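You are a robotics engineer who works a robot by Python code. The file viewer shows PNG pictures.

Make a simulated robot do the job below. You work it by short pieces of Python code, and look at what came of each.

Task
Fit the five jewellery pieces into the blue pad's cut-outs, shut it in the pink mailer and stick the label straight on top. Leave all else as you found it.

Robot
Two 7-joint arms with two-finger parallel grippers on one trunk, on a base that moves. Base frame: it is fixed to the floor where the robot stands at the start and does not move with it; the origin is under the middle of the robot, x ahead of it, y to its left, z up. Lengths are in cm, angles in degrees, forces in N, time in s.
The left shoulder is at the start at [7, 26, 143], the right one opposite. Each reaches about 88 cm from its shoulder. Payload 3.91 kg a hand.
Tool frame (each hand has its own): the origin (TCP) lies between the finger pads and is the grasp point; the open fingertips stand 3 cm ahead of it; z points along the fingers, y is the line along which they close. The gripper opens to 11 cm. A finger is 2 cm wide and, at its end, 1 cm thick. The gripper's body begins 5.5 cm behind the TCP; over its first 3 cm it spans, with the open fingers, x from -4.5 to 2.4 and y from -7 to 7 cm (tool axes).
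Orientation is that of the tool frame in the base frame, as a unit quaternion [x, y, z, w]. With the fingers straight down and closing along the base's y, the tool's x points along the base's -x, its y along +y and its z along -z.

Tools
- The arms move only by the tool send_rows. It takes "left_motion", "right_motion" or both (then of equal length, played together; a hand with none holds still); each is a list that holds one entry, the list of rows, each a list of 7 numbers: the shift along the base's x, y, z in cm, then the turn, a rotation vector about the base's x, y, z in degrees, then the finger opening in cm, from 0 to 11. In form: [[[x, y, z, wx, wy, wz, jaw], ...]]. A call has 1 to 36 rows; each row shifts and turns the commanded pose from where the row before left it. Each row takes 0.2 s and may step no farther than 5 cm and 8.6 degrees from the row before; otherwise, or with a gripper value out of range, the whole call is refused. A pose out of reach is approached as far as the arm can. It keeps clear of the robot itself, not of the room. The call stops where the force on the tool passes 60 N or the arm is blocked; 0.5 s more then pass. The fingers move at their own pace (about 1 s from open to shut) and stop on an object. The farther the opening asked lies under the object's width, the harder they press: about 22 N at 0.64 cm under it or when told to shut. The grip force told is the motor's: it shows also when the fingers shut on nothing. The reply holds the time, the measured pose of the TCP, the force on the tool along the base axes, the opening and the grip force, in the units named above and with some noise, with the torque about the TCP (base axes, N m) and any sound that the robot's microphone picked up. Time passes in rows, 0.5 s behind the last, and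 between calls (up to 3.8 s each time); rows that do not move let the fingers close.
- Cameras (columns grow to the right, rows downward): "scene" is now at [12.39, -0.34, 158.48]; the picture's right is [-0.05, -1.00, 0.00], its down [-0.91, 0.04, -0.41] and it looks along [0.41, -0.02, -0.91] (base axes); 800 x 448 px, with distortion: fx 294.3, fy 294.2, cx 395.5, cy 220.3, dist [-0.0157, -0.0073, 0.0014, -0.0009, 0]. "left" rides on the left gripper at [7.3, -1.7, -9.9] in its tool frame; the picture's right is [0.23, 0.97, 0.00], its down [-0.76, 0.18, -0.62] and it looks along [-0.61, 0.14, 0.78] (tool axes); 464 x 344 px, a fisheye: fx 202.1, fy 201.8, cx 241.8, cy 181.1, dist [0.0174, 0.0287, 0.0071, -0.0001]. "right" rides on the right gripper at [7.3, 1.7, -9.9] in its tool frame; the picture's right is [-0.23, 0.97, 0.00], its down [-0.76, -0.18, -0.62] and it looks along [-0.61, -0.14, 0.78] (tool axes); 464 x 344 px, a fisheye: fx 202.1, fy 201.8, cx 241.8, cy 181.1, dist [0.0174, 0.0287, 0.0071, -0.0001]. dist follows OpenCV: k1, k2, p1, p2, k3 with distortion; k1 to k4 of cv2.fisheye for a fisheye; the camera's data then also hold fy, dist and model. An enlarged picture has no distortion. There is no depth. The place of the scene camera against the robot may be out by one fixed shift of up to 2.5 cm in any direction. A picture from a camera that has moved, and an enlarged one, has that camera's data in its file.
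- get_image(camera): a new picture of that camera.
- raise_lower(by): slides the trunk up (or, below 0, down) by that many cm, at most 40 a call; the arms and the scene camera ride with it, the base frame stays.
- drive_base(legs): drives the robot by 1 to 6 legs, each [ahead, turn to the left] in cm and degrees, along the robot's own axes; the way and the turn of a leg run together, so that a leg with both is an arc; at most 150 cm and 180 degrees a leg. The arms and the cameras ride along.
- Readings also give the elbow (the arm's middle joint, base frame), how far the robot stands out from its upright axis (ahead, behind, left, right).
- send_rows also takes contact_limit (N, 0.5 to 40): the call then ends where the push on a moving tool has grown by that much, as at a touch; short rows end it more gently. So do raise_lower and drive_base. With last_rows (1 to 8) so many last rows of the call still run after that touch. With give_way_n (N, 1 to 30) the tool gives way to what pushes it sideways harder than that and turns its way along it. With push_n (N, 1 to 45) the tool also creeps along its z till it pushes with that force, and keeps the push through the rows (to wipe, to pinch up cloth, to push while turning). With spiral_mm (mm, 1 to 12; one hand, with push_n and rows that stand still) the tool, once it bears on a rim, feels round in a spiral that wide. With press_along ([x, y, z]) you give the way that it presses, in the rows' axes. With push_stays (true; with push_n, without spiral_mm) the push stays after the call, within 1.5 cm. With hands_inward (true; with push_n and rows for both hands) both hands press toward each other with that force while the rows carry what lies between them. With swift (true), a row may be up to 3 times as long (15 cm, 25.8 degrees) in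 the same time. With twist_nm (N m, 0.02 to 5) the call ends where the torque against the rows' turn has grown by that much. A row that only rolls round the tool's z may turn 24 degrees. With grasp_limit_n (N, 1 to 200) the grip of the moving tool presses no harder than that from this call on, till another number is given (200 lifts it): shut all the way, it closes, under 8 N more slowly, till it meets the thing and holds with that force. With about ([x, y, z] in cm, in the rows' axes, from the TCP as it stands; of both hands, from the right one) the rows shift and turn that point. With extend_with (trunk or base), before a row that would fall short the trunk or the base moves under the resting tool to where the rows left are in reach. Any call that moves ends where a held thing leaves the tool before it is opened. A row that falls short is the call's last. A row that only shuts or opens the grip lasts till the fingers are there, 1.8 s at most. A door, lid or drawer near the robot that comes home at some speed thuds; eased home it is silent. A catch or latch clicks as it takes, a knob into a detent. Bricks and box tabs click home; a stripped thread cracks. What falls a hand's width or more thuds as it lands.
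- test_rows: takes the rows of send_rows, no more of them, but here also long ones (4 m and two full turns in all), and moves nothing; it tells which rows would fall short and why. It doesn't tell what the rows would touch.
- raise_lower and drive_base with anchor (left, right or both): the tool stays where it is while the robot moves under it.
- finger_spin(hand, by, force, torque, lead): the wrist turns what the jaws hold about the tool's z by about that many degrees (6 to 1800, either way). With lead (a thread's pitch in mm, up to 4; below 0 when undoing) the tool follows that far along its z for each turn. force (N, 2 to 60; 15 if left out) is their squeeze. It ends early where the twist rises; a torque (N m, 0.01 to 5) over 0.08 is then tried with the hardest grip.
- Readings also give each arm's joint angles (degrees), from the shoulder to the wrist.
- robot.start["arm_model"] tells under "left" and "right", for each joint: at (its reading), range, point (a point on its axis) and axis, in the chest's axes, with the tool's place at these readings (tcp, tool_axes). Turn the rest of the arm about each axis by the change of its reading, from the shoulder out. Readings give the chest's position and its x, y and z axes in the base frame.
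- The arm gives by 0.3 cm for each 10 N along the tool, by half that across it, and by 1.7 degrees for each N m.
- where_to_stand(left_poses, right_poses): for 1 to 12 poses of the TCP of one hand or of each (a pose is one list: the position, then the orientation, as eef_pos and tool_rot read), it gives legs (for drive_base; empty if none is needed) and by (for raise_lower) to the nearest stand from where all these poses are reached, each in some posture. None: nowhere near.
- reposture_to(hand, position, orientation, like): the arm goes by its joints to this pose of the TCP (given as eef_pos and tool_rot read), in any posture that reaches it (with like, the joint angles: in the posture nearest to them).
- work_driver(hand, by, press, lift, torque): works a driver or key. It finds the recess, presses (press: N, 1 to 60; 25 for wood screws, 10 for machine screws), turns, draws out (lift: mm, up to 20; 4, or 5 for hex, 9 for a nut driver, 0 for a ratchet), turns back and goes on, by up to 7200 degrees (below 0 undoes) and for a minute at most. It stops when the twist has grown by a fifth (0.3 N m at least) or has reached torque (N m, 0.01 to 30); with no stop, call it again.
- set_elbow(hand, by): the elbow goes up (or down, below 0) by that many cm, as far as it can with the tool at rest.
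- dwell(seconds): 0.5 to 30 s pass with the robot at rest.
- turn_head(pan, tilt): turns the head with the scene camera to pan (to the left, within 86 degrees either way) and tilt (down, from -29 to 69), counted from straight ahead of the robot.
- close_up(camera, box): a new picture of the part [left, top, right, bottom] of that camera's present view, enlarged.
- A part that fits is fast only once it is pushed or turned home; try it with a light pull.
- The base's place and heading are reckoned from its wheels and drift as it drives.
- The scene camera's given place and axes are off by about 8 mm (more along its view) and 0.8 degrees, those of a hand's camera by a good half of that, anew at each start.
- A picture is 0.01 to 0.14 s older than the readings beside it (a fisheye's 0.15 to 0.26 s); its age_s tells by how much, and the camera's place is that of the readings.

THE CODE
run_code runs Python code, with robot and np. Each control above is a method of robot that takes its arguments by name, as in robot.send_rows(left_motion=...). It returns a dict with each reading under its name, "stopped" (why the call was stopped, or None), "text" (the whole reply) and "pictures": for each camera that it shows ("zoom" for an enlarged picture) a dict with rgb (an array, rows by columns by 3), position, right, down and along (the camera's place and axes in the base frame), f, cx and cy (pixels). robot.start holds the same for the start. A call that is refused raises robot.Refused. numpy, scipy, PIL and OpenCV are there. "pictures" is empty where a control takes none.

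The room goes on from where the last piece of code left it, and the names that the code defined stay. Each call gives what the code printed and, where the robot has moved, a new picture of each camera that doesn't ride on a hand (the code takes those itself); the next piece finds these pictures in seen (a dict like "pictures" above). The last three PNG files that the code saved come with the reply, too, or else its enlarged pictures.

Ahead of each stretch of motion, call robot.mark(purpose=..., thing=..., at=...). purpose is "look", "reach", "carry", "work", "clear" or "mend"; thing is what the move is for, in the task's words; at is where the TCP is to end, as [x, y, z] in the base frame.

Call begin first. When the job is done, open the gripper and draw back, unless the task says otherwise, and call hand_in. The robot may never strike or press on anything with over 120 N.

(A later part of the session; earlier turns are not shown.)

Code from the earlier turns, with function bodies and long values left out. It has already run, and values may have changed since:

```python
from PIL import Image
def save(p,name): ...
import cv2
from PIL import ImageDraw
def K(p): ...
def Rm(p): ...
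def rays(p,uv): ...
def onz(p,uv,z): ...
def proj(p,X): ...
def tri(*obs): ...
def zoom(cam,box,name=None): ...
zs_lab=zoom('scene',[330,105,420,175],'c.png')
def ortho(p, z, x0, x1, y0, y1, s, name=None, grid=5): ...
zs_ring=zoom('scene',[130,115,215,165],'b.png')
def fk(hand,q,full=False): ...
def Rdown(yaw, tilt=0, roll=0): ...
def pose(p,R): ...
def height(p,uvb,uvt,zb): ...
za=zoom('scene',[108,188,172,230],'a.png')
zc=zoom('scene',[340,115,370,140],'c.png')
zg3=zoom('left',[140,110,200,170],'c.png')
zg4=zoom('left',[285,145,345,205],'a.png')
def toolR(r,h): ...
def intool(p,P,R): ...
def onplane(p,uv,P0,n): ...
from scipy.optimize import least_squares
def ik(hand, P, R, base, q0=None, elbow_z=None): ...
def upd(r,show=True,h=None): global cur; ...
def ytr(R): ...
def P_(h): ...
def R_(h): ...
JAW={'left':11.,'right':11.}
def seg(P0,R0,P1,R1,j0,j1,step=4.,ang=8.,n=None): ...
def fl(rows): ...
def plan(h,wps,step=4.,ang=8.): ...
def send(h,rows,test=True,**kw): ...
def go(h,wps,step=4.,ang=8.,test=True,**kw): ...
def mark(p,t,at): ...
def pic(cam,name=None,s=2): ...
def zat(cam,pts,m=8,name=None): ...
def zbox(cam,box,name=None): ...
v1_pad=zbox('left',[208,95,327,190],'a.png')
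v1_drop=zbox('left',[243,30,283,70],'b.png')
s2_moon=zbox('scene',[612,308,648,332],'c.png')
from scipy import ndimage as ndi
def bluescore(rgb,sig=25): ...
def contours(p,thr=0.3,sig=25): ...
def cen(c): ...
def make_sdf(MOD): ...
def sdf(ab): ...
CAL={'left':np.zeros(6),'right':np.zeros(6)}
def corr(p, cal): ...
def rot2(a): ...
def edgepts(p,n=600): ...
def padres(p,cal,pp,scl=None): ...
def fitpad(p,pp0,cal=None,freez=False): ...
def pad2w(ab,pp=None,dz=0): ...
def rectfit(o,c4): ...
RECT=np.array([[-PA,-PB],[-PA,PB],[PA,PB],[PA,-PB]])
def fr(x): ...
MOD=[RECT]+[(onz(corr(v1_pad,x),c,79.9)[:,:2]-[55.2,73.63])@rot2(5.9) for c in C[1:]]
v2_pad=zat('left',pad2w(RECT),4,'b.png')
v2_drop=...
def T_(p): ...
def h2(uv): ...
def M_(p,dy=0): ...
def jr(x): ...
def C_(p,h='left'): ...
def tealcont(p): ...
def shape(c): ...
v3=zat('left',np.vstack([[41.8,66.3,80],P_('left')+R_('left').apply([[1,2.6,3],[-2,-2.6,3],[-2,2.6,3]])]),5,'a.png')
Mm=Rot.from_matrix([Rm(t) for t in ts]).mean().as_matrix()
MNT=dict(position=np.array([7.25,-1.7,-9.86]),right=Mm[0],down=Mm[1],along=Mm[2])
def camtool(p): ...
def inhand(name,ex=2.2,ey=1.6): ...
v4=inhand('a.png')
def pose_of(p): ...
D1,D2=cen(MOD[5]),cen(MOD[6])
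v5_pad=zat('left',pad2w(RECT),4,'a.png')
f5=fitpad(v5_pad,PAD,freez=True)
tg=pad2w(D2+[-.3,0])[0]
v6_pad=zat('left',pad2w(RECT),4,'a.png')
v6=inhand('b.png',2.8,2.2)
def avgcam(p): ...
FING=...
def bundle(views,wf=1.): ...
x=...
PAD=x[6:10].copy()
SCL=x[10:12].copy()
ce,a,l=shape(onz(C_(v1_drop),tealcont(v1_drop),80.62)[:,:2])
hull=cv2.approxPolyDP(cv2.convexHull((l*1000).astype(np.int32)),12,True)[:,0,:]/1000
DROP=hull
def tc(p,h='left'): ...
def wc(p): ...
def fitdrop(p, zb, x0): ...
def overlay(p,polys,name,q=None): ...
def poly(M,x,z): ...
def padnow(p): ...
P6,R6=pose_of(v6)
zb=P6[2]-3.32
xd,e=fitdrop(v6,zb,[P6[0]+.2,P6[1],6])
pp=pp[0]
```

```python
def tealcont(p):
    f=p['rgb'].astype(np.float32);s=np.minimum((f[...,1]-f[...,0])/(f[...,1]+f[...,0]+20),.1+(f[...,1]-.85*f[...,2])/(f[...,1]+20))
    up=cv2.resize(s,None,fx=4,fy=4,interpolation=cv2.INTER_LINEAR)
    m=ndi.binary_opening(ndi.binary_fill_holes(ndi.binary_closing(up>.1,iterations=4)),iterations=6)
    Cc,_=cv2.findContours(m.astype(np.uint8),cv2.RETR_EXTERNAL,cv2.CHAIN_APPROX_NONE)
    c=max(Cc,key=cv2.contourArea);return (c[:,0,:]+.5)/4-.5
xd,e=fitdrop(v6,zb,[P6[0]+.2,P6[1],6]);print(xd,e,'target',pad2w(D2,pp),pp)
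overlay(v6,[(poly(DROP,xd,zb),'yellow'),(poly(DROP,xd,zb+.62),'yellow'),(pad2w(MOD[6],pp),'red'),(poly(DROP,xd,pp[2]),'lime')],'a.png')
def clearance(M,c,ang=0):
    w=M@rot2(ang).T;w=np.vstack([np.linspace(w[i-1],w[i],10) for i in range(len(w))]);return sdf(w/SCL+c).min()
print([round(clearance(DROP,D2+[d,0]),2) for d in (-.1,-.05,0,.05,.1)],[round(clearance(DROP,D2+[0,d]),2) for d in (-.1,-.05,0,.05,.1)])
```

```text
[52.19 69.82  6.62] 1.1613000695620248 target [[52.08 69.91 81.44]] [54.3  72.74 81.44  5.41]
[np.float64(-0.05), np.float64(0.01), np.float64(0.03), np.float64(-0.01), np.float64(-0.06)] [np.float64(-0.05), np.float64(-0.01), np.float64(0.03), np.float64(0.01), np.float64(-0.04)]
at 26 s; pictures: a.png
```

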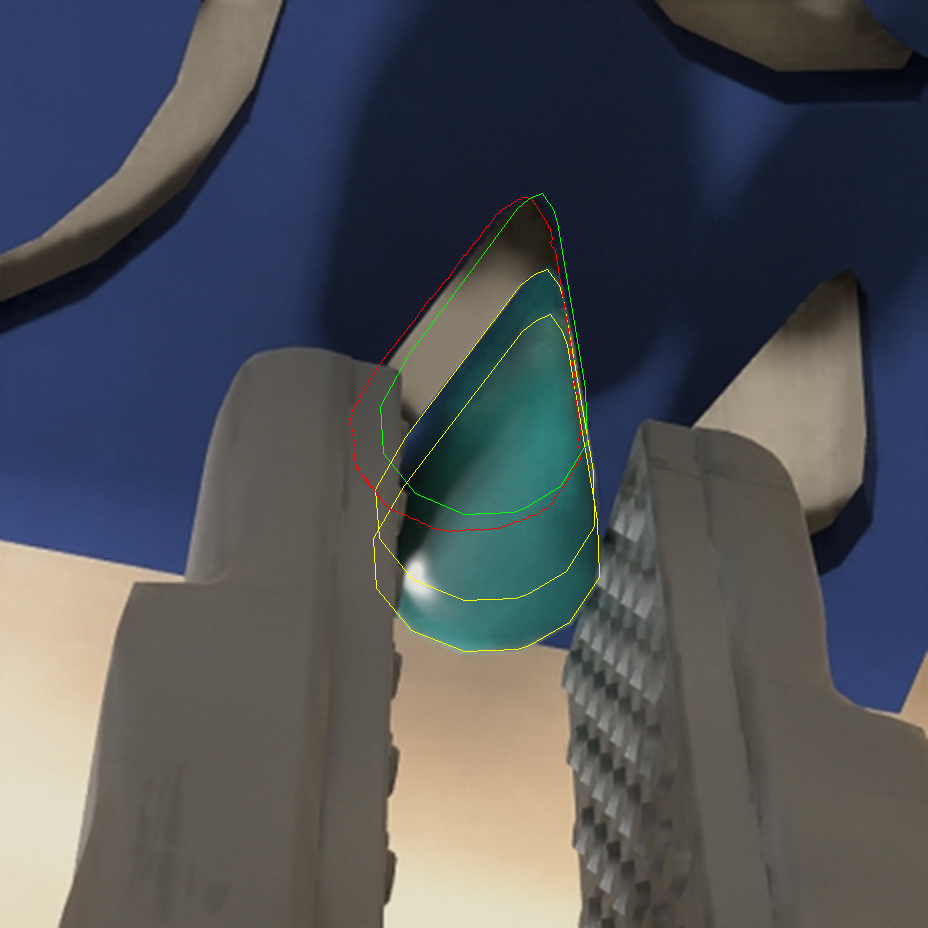

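```python
def step(d,w=(0,0,0),n=1,jaw=None,h='left',**kw):
    j=JAW[h] if jaw is None else jaw
    return send(h,[[*(np.array(d,float)/n),*(np.array(w,float)/n),j]]*n,test=False,**kw)
step([-.11,.09,-.93],[0,0,-1.2],2)
def checkdrop(D,mi,off):
    global vp,vd,pp,xd
    vp=zat('left',pad2w(RECT),4);vd=inhand(None,2.5,2.)
    P,R=pose_of(vd);zb=P[2]-off;f=padnow(vp);pp=f[0]
    xd,e=fitdrop(vd,zb,[*(P[:2]+rot2(pp[3])@[.2,0]),pp[3]]);t=pad2w(D,pp)[0]
    print('pad',f,'drop',xd,e);print('need',(t[:2]-xd[:2]).round(3).tolist(),round(pp[3]-xd[2],1),'gap',round(zb-pp[2],2))
    overlay(vd,[(poly(DROP,xd,zb+.62),'yellow'),(pad2w(MOD[mi],pp),'red'),(poly(DROP,xd,pp[2]),'lime')],'a.png')
checkdrop(D2,6,3.32)
```

```text
left pos [51.73, 69.9, 84.92] ytr [-175.5    0.3    0.1] F [-0.2, -0.1, -0.3] w 1.39 gf 10.9 q [43.8, -6.4, 28.6, 31.8, 53.0, -59.6, 103.8] elb [30.82, 55.96, 117.62]
 t 26.9 base [2.55, 24.9, 14.5] chest [2.62, 24.78, 143.01] stopped None
   left joints allow a turn about the tool's z of : [360.0, -150.0]
pad (array([54.18, 72.77, 81.39,  5.41]), np.float64(0.008893743595496715), np.float64(0.8086522462562395)) drop [51.95 69.84  4.9 ] 1.4131527553614864
need [0.005, 0.105] 0.5 gap 0.19
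at 27 s; pictures: scene, a.png
```

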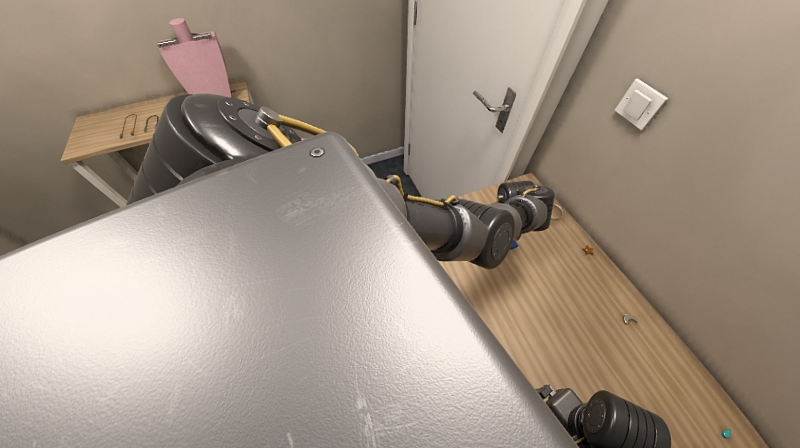

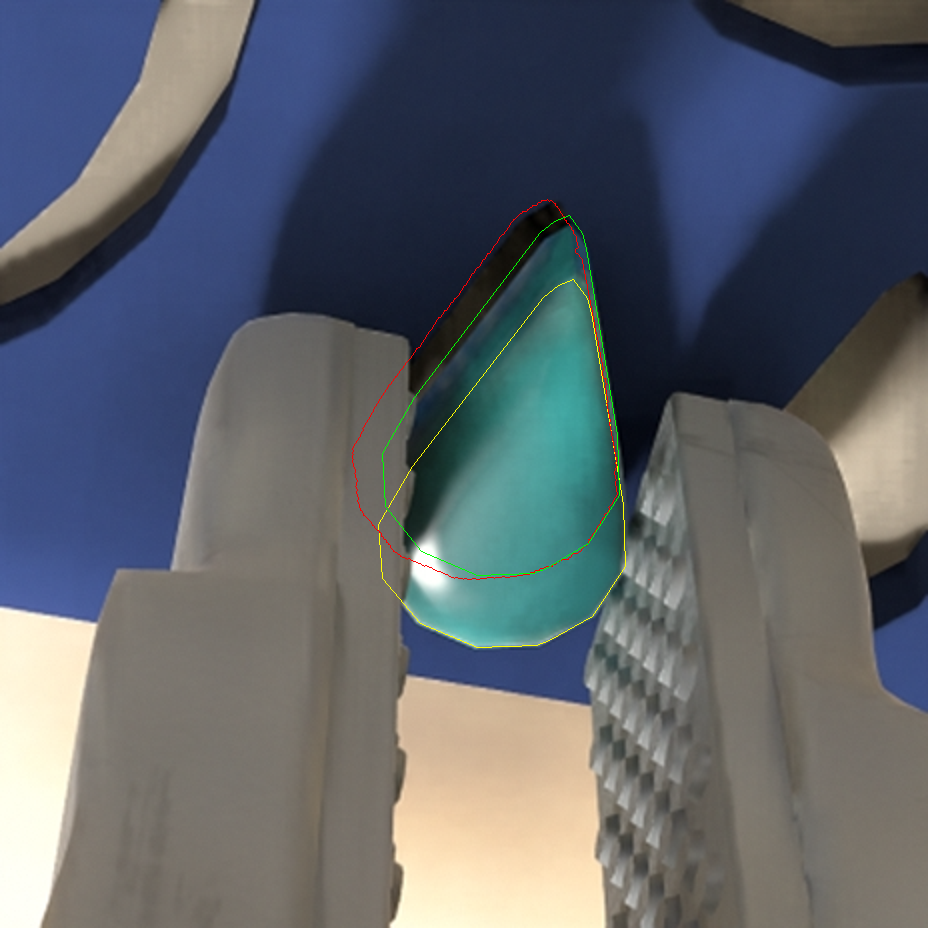

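```python
step([.01,.11,-.05],[0,0,0],1)
checkdrop(D2,6,3.32)
```

```text
left pos [51.79, 70.04, 84.78] ytr [-175.5    0.3   -0. ] F [0.3, 0.2, -0.5] w 1.39 gf 11.8 q [44.2, -6.2, 28.7, 30.9, 52.3, -59.3, 104.4] elb [31.13, 56.29, 117.7]
 t 27.5 base [2.55, 24.9, 14.5] chest [2.61, 24.78, 143.01] stopped None
   left joints allow a turn about the tool's z of : [360.0, -150.0]
pad (array([54.2 , 72.84, 81.38,  5.45]), np.float64(0.010686900037803662), np.float64(0.8086522462562395)) drop [52.   69.99  4.87] 2.714795663991946
need [-0.022, 0.014] 0.6 gap 0.11
at 28 s; pictures: scene, a.png
```

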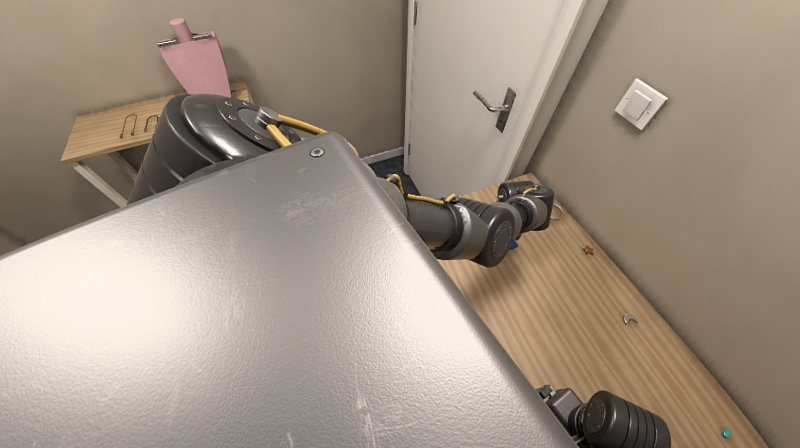

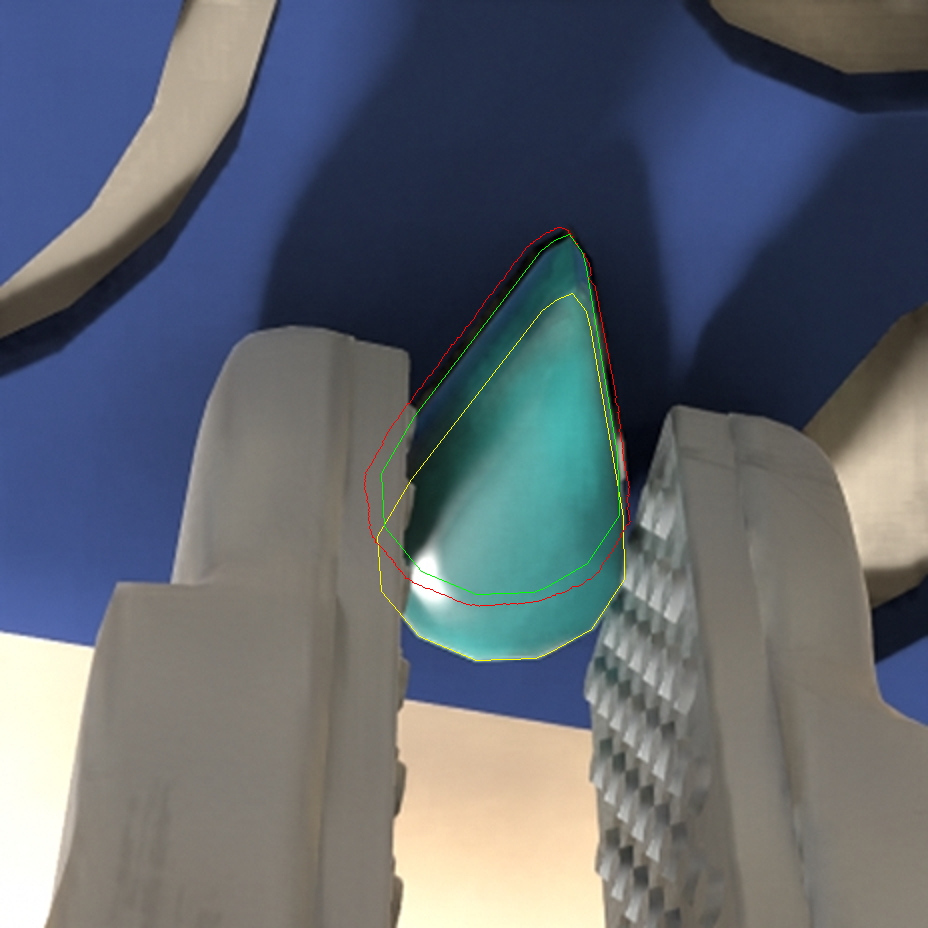

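```python
step([-.01,.02,-.48],[0,0,0.3],6,contact_limit=2.5)
checkdrop(D2,6,3.32)
```

```text
left pos [51.82, 70.06, 84.73] ytr [-175.5    0.3   -0. ] F [-0.1, 0.5, 0.0] w 1.39 gf 11.8 q [44.2, -6.1, 28.9, 30.7, 52.0, -59.1, 104.6] elb [31.13, 56.29, 117.7]
 t 28.9 base [2.55, 24.9, 14.5] chest [2.6, 24.77, 143.01] stopped stopped in row 5 (left hand): the force on the tool changed by as much as was asked; the commanded pose now lies on the row's line, as far along as the tool got
   left joints allow a turn about the tool's z of : [360.0, -150.0]
   stopped in row 5 (left hand) : the force on the tool changed by as much as was asked; the commanded pose now lies on the row's line, as far along as the tool got
pad (array([54.26, 72.75, 81.36,  5.39]), np.float64(0.009605496766845856), np.float64(0.7903494176372712)) drop [52.05 70.01  4.75] 2.419455672625083
need [-0.005, -0.091] 0.6 gap 0.0
at 29 s; pictures: scene, a.png
```

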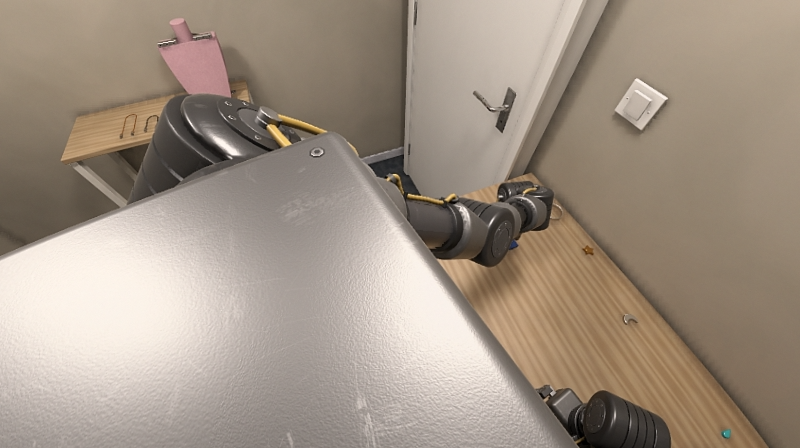

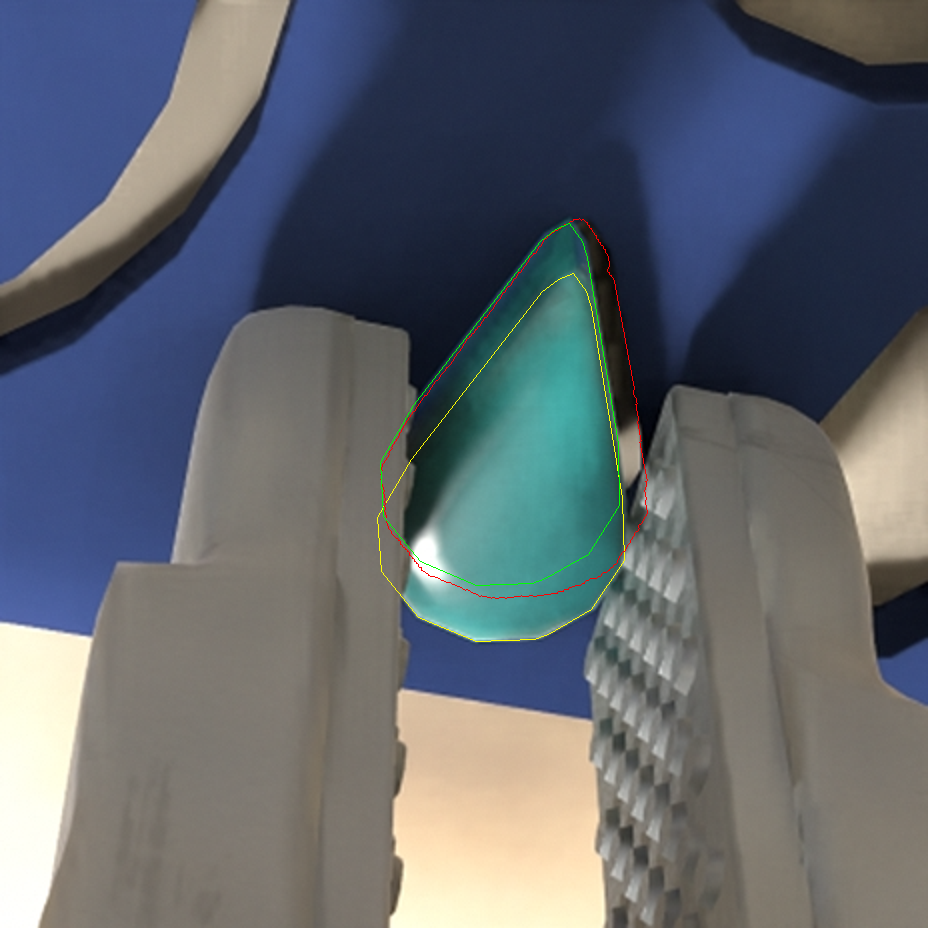

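```python
send('left',[[-.01,-.08,.02,0,0,0,0],[0,0,0,0,0,0,0],[0,0,0,0,0,0,0]],test=False)
checkdrop(D2,6,3.32)
```

```text
left pos [51.85, 69.95, 84.65] ytr [-175.5    0.3    0.1] F [0.6, 0.2, 0.1] w 1.39 gf 11.1 q [44.1, -6.2, 28.9, 30.9, 52.2, -59.1, 104.5] elb [30.57, 56.13, 117.62]
 t 29.8 base [2.55, 24.9, 14.5] chest [2.62, 24.78, 143.01] stopped None
   left_mean force : [-0.21, -0.19, 0.24]
   right_mean force : [0.15, -0.26, 0.16]
   left joints allow a turn about the tool's z of : [360.0, -150.0]
pad (array([54.25, 72.68, 81.35,  5.39]), np.float64(0.008802126261532803), np.float64(0.7970049916805324)) drop [52.04 69.93  4.76] 2.264502712968193
need [-0.009, -0.088] 0.6 gap 0.0
at 30 s; pictures: scene, a.png
```

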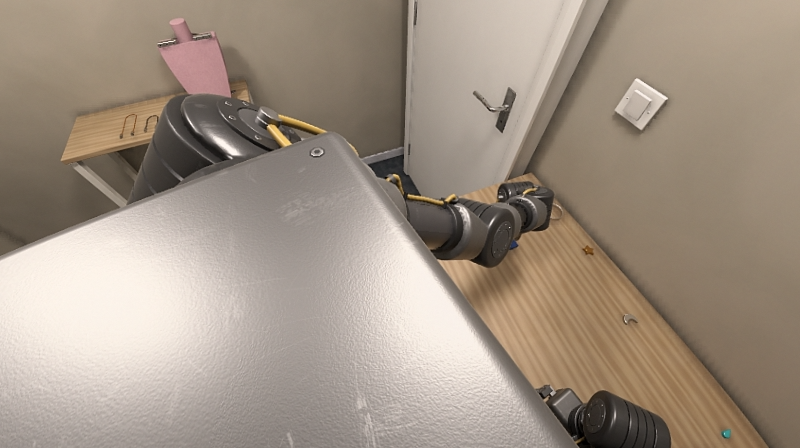

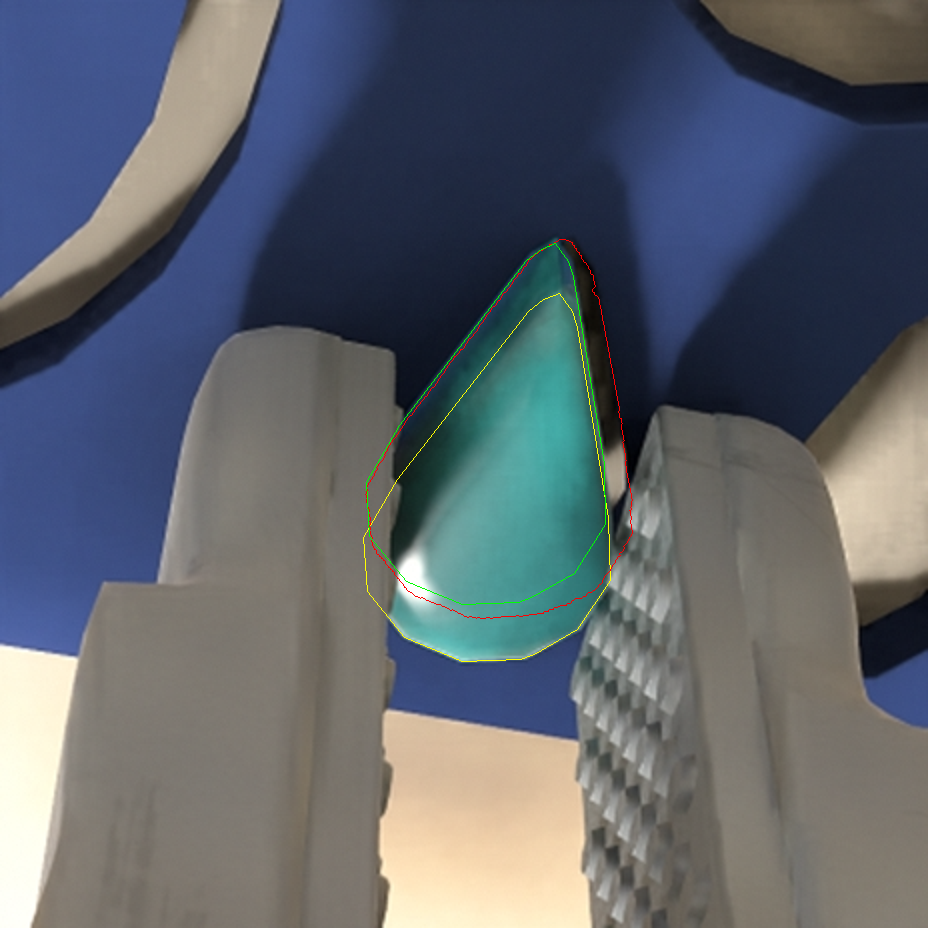

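```python
send('left',[[0,0,.15,0,0,0,0],[-.015,-.08,0,0,0,0,0],[0,0,0,0,0,0,0]],test=False)
checkdrop(D2,6,3.32)
```

```text
left pos [51.68, 70.01, 84.79] ytr [-175.5    0.3   -0. ] F [0.4, -0.1, 0.8] w 1.39 gf 12.0 q [44.0, -6.4, 28.7, 31.4, 52.8, -59.4, 104.0] elb [30.57, 56.13, 117.62]
 t 30.5 base [2.55, 24.9, 14.5] chest [2.62, 24.77, 143.01] stopped None
   left joints allow a turn about the tool's z of : [360.0, -150.0]
pad (array([54.15, 72.8 , 81.31,  5.44]), np.float64(0.010054571199011618), np.float64(0.800332778702163)) drop [51.94 69.95  4.94] 2.9225688482633774
need [-0.004, 0.016] 0.5 gap 0.19
at 31 s; pictures: scene, a.png
```

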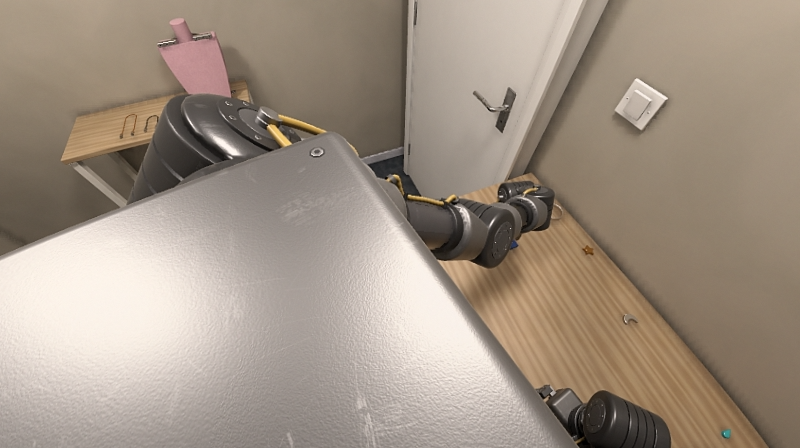

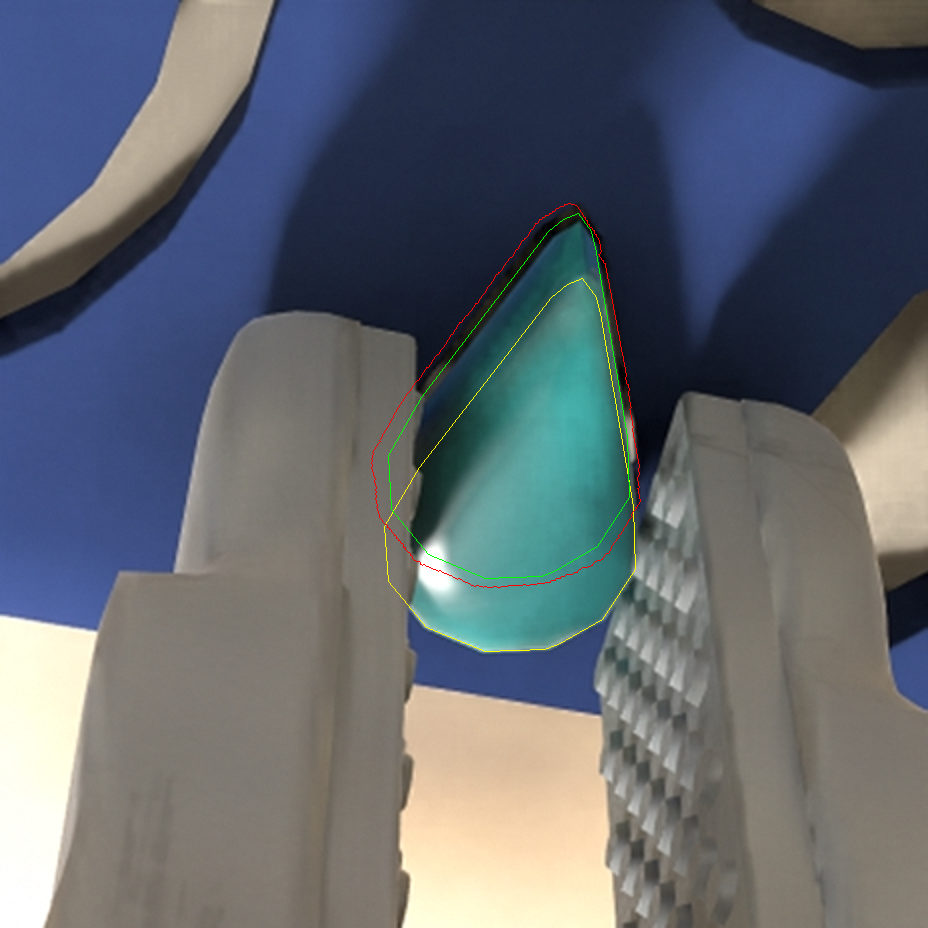

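```python
step([-.02,-.04,-.5],[0,0,0],5,contact_limit=2.5)
checkdrop(D2,6,3.32)
```

```text
left pos [51.86, 69.79, 84.44] ytr [-175.5    0.3   -0. ] F [-0.5, -0.6, 2.0] w 1.39 gf 11.4 q [44.1, -6.2, 29.1, 30.3, 51.6, -58.5, 105.1] elb [31.02, 56.05, 117.74]
 t 31.8 base [2.55, 24.9, 14.5] chest [2.6, 24.77, 143.01] stopped None
   left joints allow a turn about the tool's z of : [360.0, -150.0]
pad (array([54.3 , 72.66, 81.32,  5.5 ]), np.float64(0.010566856429505243), np.float64(0.7920133111480865)) drop [51.93 69.69  6.08] 5.834754970378895
need [0.152, 0.138] -0.6 gap -0.23
at 32 s; pictures: scene, a.png
```

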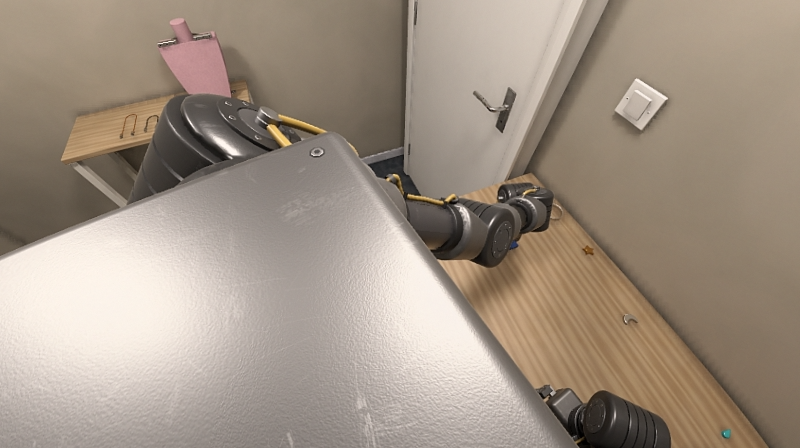

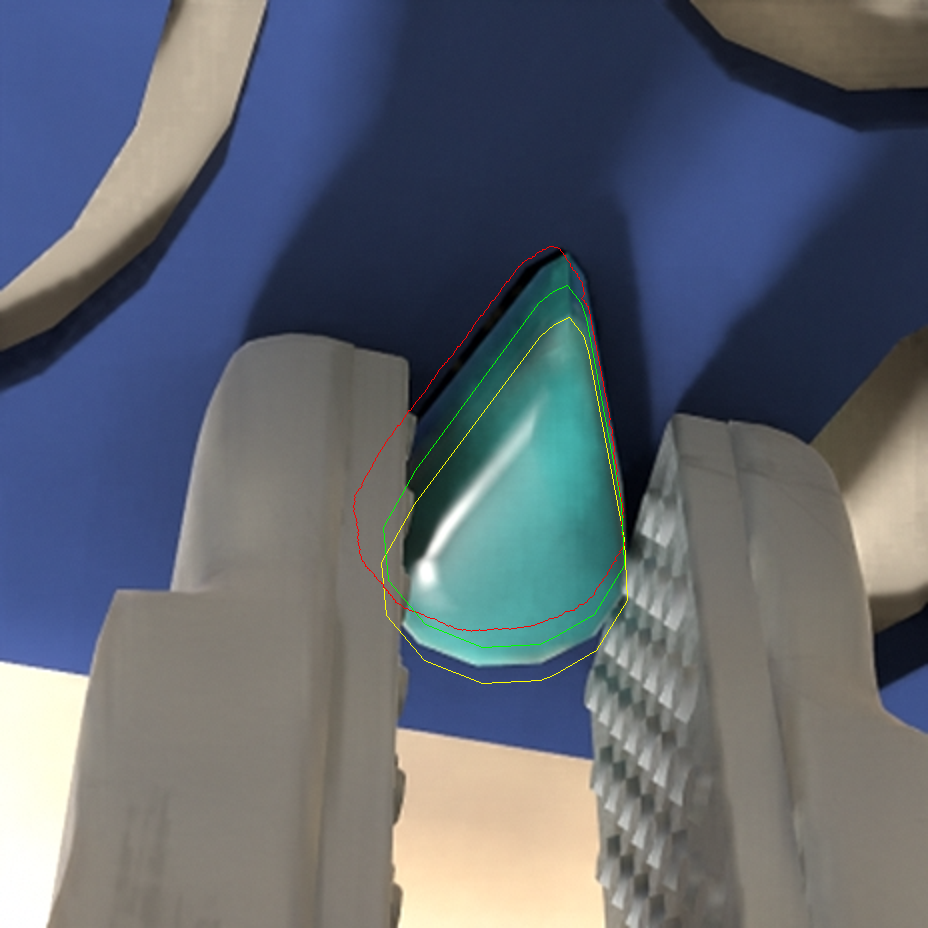

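```python
send('left',[[-.01,.03,.03,0,0,1.1,0],[-.01,.03,0,0,0,1.1,0],[0,0,0,0,0,0,0]],test=False)
checkdrop(D2,6,3.32)
z=zat('left',pad2w([D2+[1.7,0],D2+[-.9,-.8]],pp),1,'b.png')
```

```text
left pos [51.89, 69.84, 84.42] ytr [-173.2    0.5    0.1] F [-0.1, -0.4, 1.1] w 1.39 gf 11.0 q [44.6, -6.1, 29.9, 29.5, 51.6, -57.9, 107.1] elb [31.06, 56.25, 118.18]
 t 32.6 base [2.55, 24.9, 14.5] chest [2.59, 24.75, 143.01] stopped None
   left joints allow a turn about the tool's z of : [360.0, -150.0]
pad (array([54.31, 72.84, 81.34,  5.73]), np.float64(0.009904635486768853), np.float64(0.8019966722129783)) drop [51.96 69.86  9.96] 5.154430586026487
need [0.143, 0.134] -4.2 gap -0.27
at 33 s; pictures: scene, a.png, b.png
```

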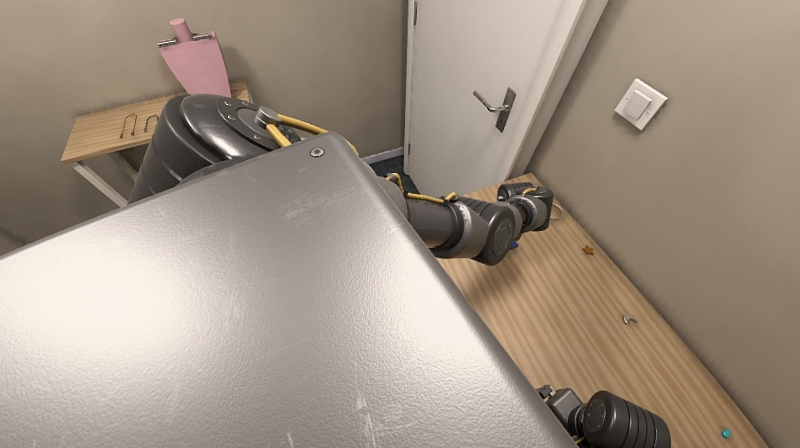

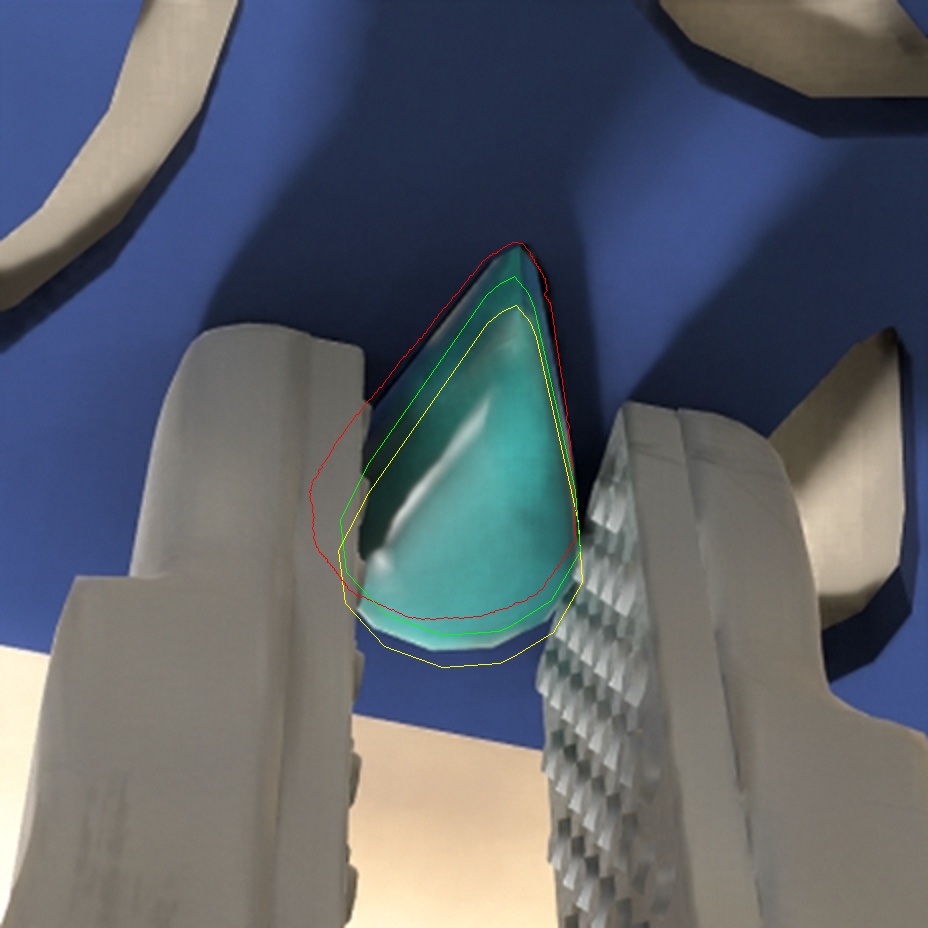

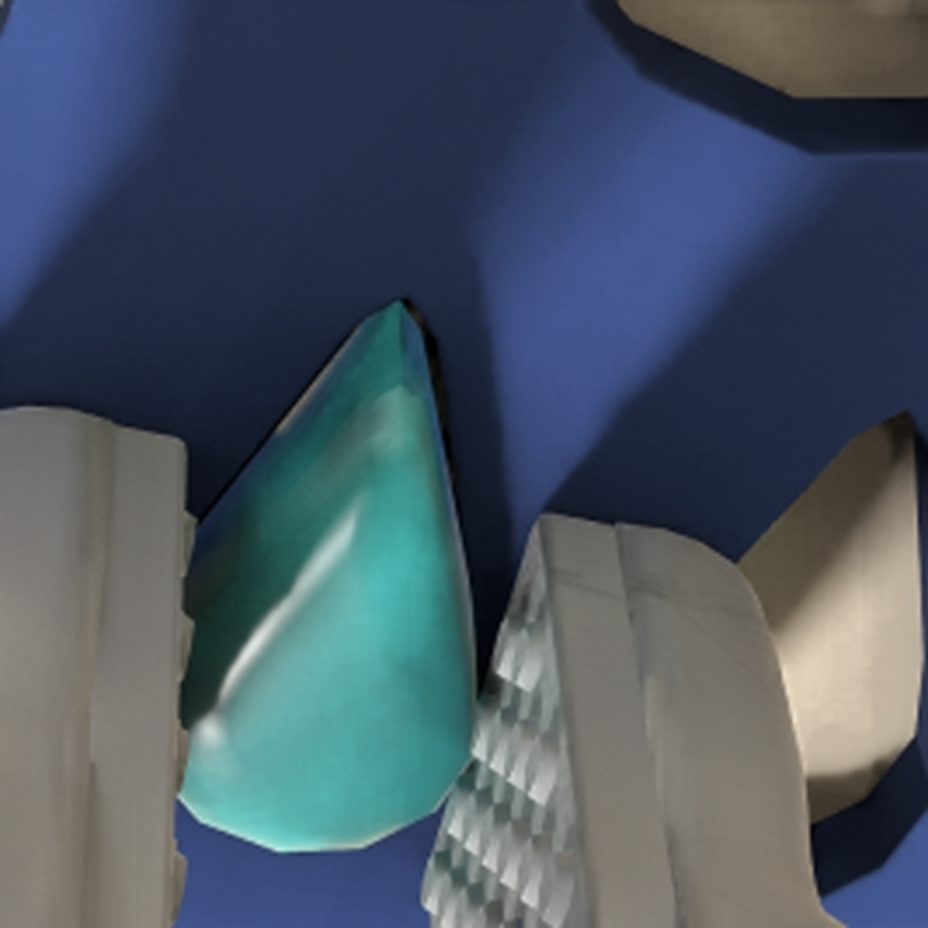

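```python
send('left',[[-.08,0,0,0,0,0,0],[0,0,0,0,0,0,0],[0,0,0,0,0,0,2.2],[0,0,0,0,0,0,2.2]],test=False)
checkdrop(D2,6,3.62)
z=zat('left',pad2w([D2+[1.7,0],D2+[-.9,-.8]],pp),1,'b.png')
```

```text
left pos [51.74, 69.96, 84.39] ytr [-173.1    0.4    0.1] F [-0.9, 0.5, 1.6] w 2.18 gf 0.0 q [44.2, -6.3, 29.9, 30.5, 52.2, -58.1, 106.4] elb [30.86, 55.98, 117.87]
 t 33.7 base [2.55, 24.9, 14.5] chest [2.61, 24.79, 143.01] stopped None
   left_mean force : [-0.14, 0.05, 0.26]
   right_mean force : [-0.05, -0.03, 0.13]
   left joints allow a turn about the tool's z of : [360.0, -150.0]
pad (array([54.26, 72.87, 81.38,  5.55]), np.float64(0.010050390385500638), np.float64(0.7970049916805324)) drop [51.96 70.03  6.87] 0.5865785841746173
need [0.092, 0.009] -1.3 gap -0.57
at 34 s; pictures: scene, a.png, b.png
```

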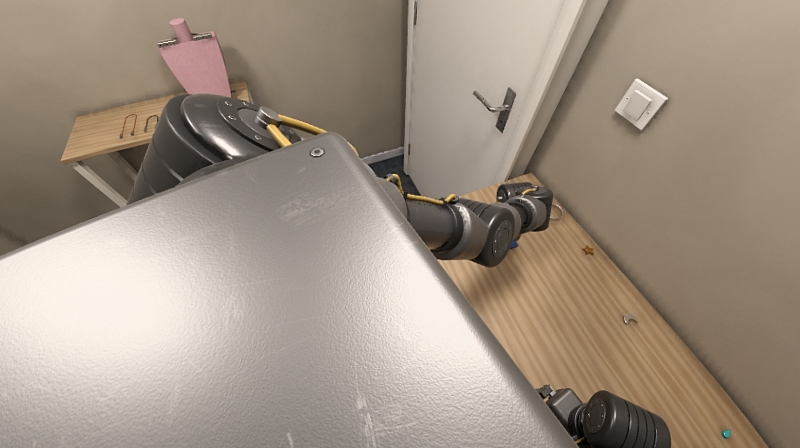

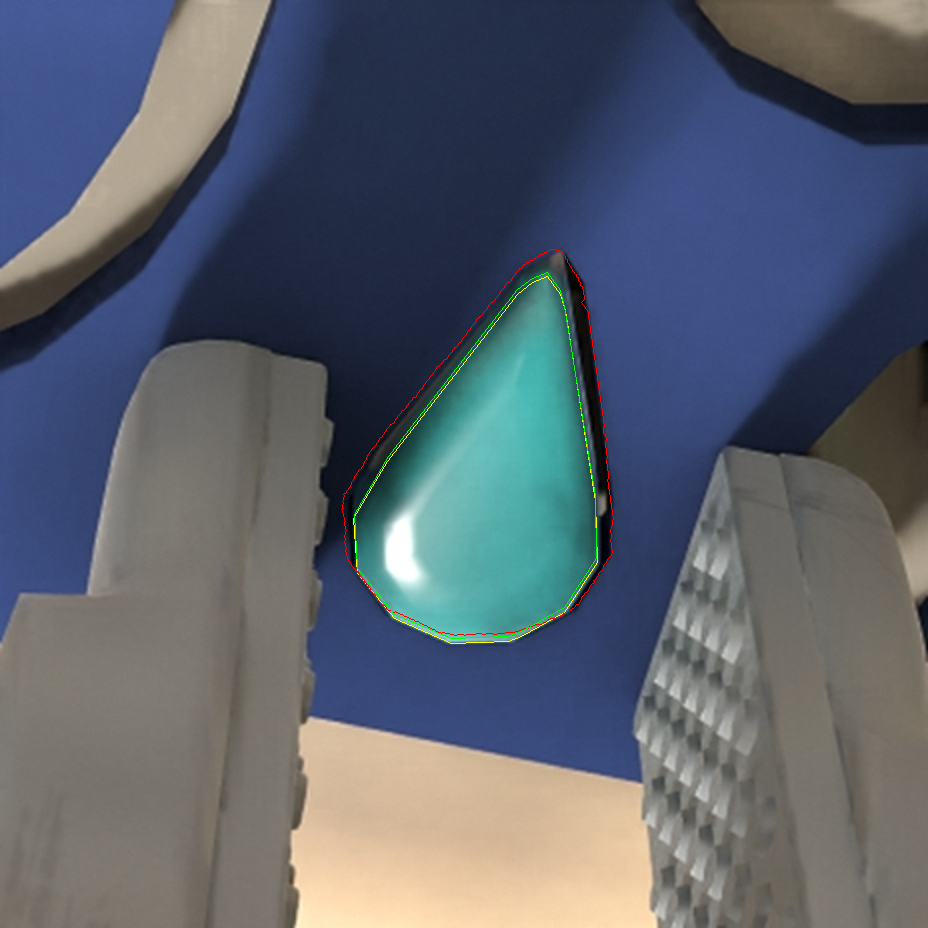

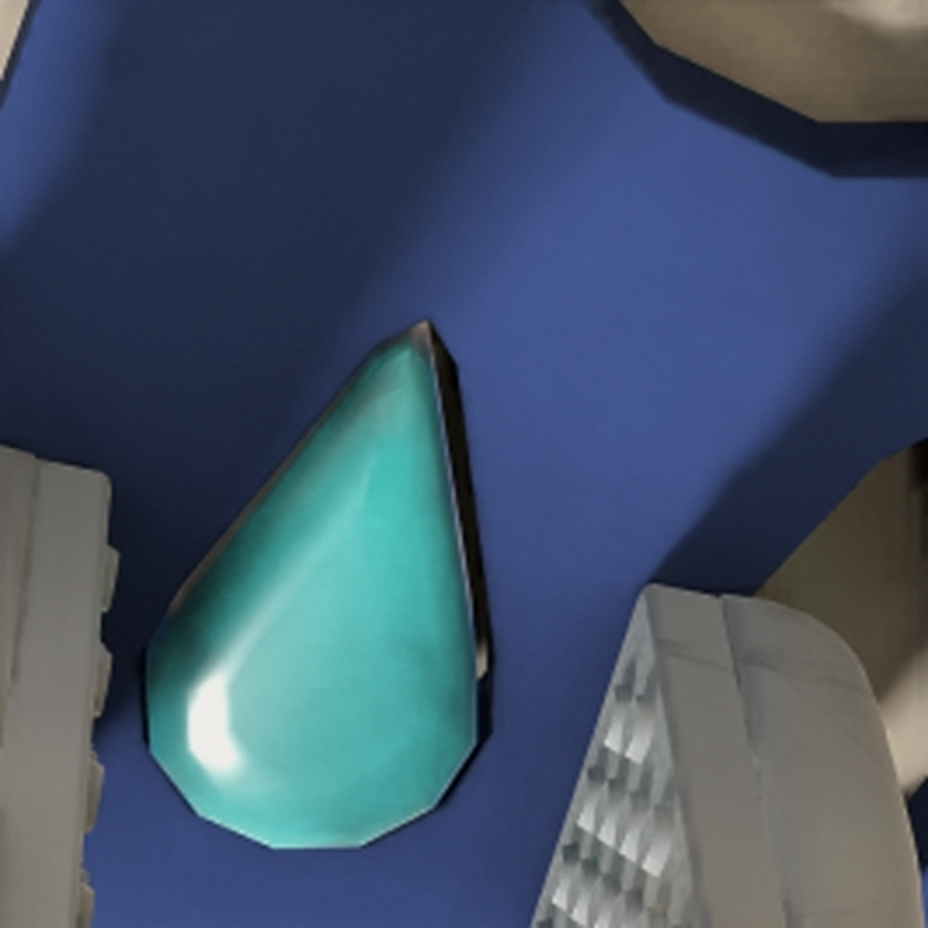

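```python
PAD=np.array([54.3,72.88,81.4,5.6])
pz=fitpad(za,[53.8,73.2,82.3,6.4],np.zeros(6),True);print(pz);pz=pz[0]
def s0rel(p,uv,h): return (onz(p,uv,pz[2]-1.4+h)[:,:2]-pz[:2])@rot2(pz[3])
REL=dict(ring=s0rel(zs_ring,[(130,290),(308,245),(245,200),(193,336)],1.5).mean(0),dropB=s0rel(zc,(388,203),.65)[0],star=s0rel(zs_ring,(675,205),.9)[0],wall1=s0rel(zs_ring,(0,211),0)[0],wall2=s0rel(zs_ring,(700,128),0)[0],disp=s0rel(zs_lab,(298,141),8)[0])
def rel2w(v): return np.asarray(v)@rot2(PAD[3]).T+PAD[:2]
for k,v in REL.items(): print(k,rel2w(v))
S2=seen['scene'];print('now: ring',onz(S2,(553,210),82.4),'star',onz(S2,(588,250),81.8),'moon',onz(s2_moon,[(365,277),(512,257),(335,150)],81.8),'dropB',onz(S2,(726,433),81.5))
mark('reach','jewellery piece (moon)',[77,39.5,83.4])
go('left',[(P_('left')+[0,0,2],None,2.2,1.),([54,58,90],Rdown(90),5),([56,50,92],Rdown(0),5)])
r=upd(robot.drive_base(legs=[[0,-62]],anchor='left'))
PLm=pic('left','a.png')
```

```text
(array([53.74, 73.13, 82.29,  6.39]), np.float64(0.0070430469071113), np.float64(0.9800332778702163))
ring [77.32 75.32]
dropB [81.32  9.62]
star [79.77 59.44]
wall1 [81.84 85.97]
wall2 [84.33 59.94]
disp [74.23  7.24]
now: ring [[76.28 77.16 82.4 ]] star [[78.57 61.09 81.8 ]] moon [[74.87 38.95 81.8 ]
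 [77.88 38.5  81.8 ]
 [76.04 41.15 81.8 ]] dropB [[81.04 11.33 81.5 ]]
left pos [55.87, 49.88, 92.13] ytr [ 0.1 -0.2  0. ] F [0.5, 1.5, 0.4] w 5.01 gf 0.1 q [29.9, -8.8, -16.8, 62.6, 13.4, -94.1, -8.7] elb [24.81, 50.38, 112.2]
 t 39.6 base [2.55, 24.9, 14.5] chest [2.7, 24.77, 143.1] stopped None
   left joints allow a turn about the tool's z of : [320.0, -90.0]
left pos [56.04, 49.38, 92.09] ytr [-0.5 -0.2 -0.3] F [0.1, -0.2, 0.3] w 5.01 gf 0.1 q [20.0, 0.5, -6.5, 80.5, 15.8, -101.0, -10.1] elb [25.03, 50.6, 108.52]
right pos [37.39, 16.17, 94.52] ytr [-0.1 -0.1 -0. ] F [-0.5, 0.5, -0.7] w 11.0 gf 0.0 q [-0.2, 0.6, -32.6, 111.6, 1.2, -111.1, 31.7] elb [12.06, -0.02, 105.06]
 t 42.6 base [2.66, 24.84, 0.1] chest [2.69, 24.78, 143.1] stopped None
   cut short : leg 1
at 43 s; pictures: scene, a.png
```

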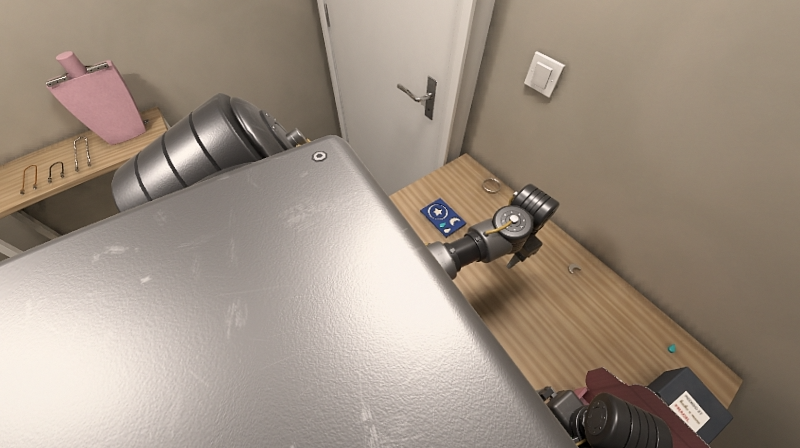

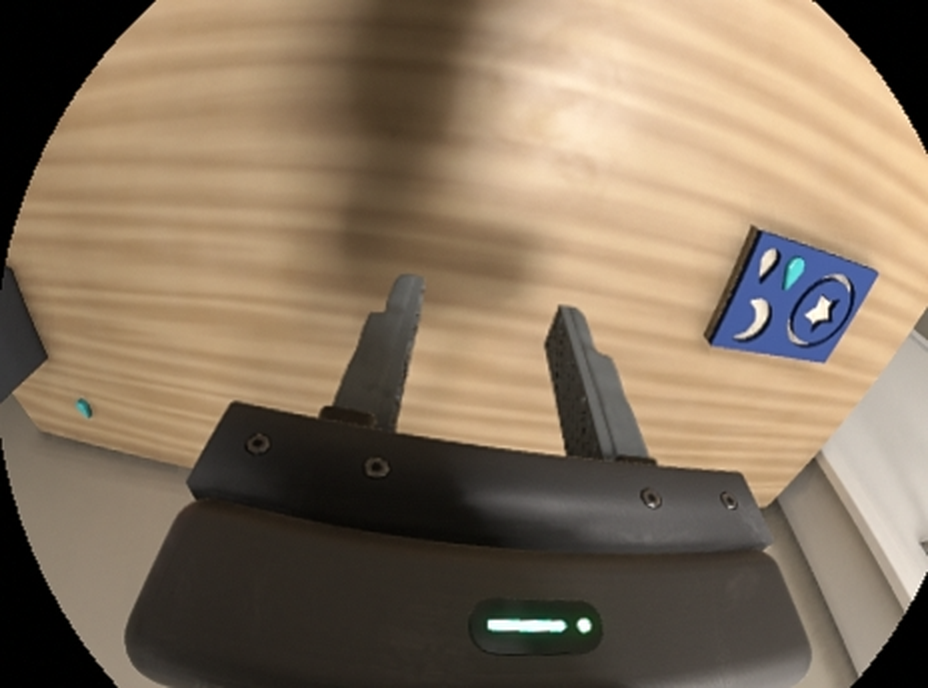

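```python
s4_lab=zbox('scene',[640,335,740,435],'b.png')
go('left',[([64,46,87.3],Rdown(-5),5)])
r=upd(robot.drive_base(legs=[[0,-48]],anchor='left'))
PLm=pic('left','a.png')
```

```text
left pos [63.98, 46.17, 87.11] ytr [-4.8 -0.1 -0. ] F [-0.4, -0.2, -0.1] w 5.01 gf 0.1 q [35.6, -4.5, -3.3, 45.3, 11.1, -81.1, -10.5] elb [34.14, 47.73, 114.22]
 t 43.7 base [2.66, 24.84, 0.1] chest [2.73, 24.67, 143.04] stopped None
   left joints allow a turn about the tool's z of : [240.0, -240.0]
left pos [64.55, 44.21, 87.36] ytr [-6.8 -0.4  0.2] F [-1.0, 0.1, 1.0] w 5.01 gf 0.1 q [2.0, 6.8, 56.5, 89.7, 14.5, -96.9, -28.0] elb [34.18, 38.33, 105.91]
right pos [18.4, -7.41, 94.52] ytr [-50.1  -0.2  -0.1] F [0.2, 0.0, 0.4] w 11.0 gf 0.1 q [-0.2, 0.5, -32.6, 111.5, 1.2, -111.1, 31.6] elb [-10.23, 1.34, 105.23]
 t 51.2 base [2.51, 24.65, -49.8] chest [2.5, 24.83, 143.16] stopped None
at 51 s; pictures: scene, b.png, a.png
```

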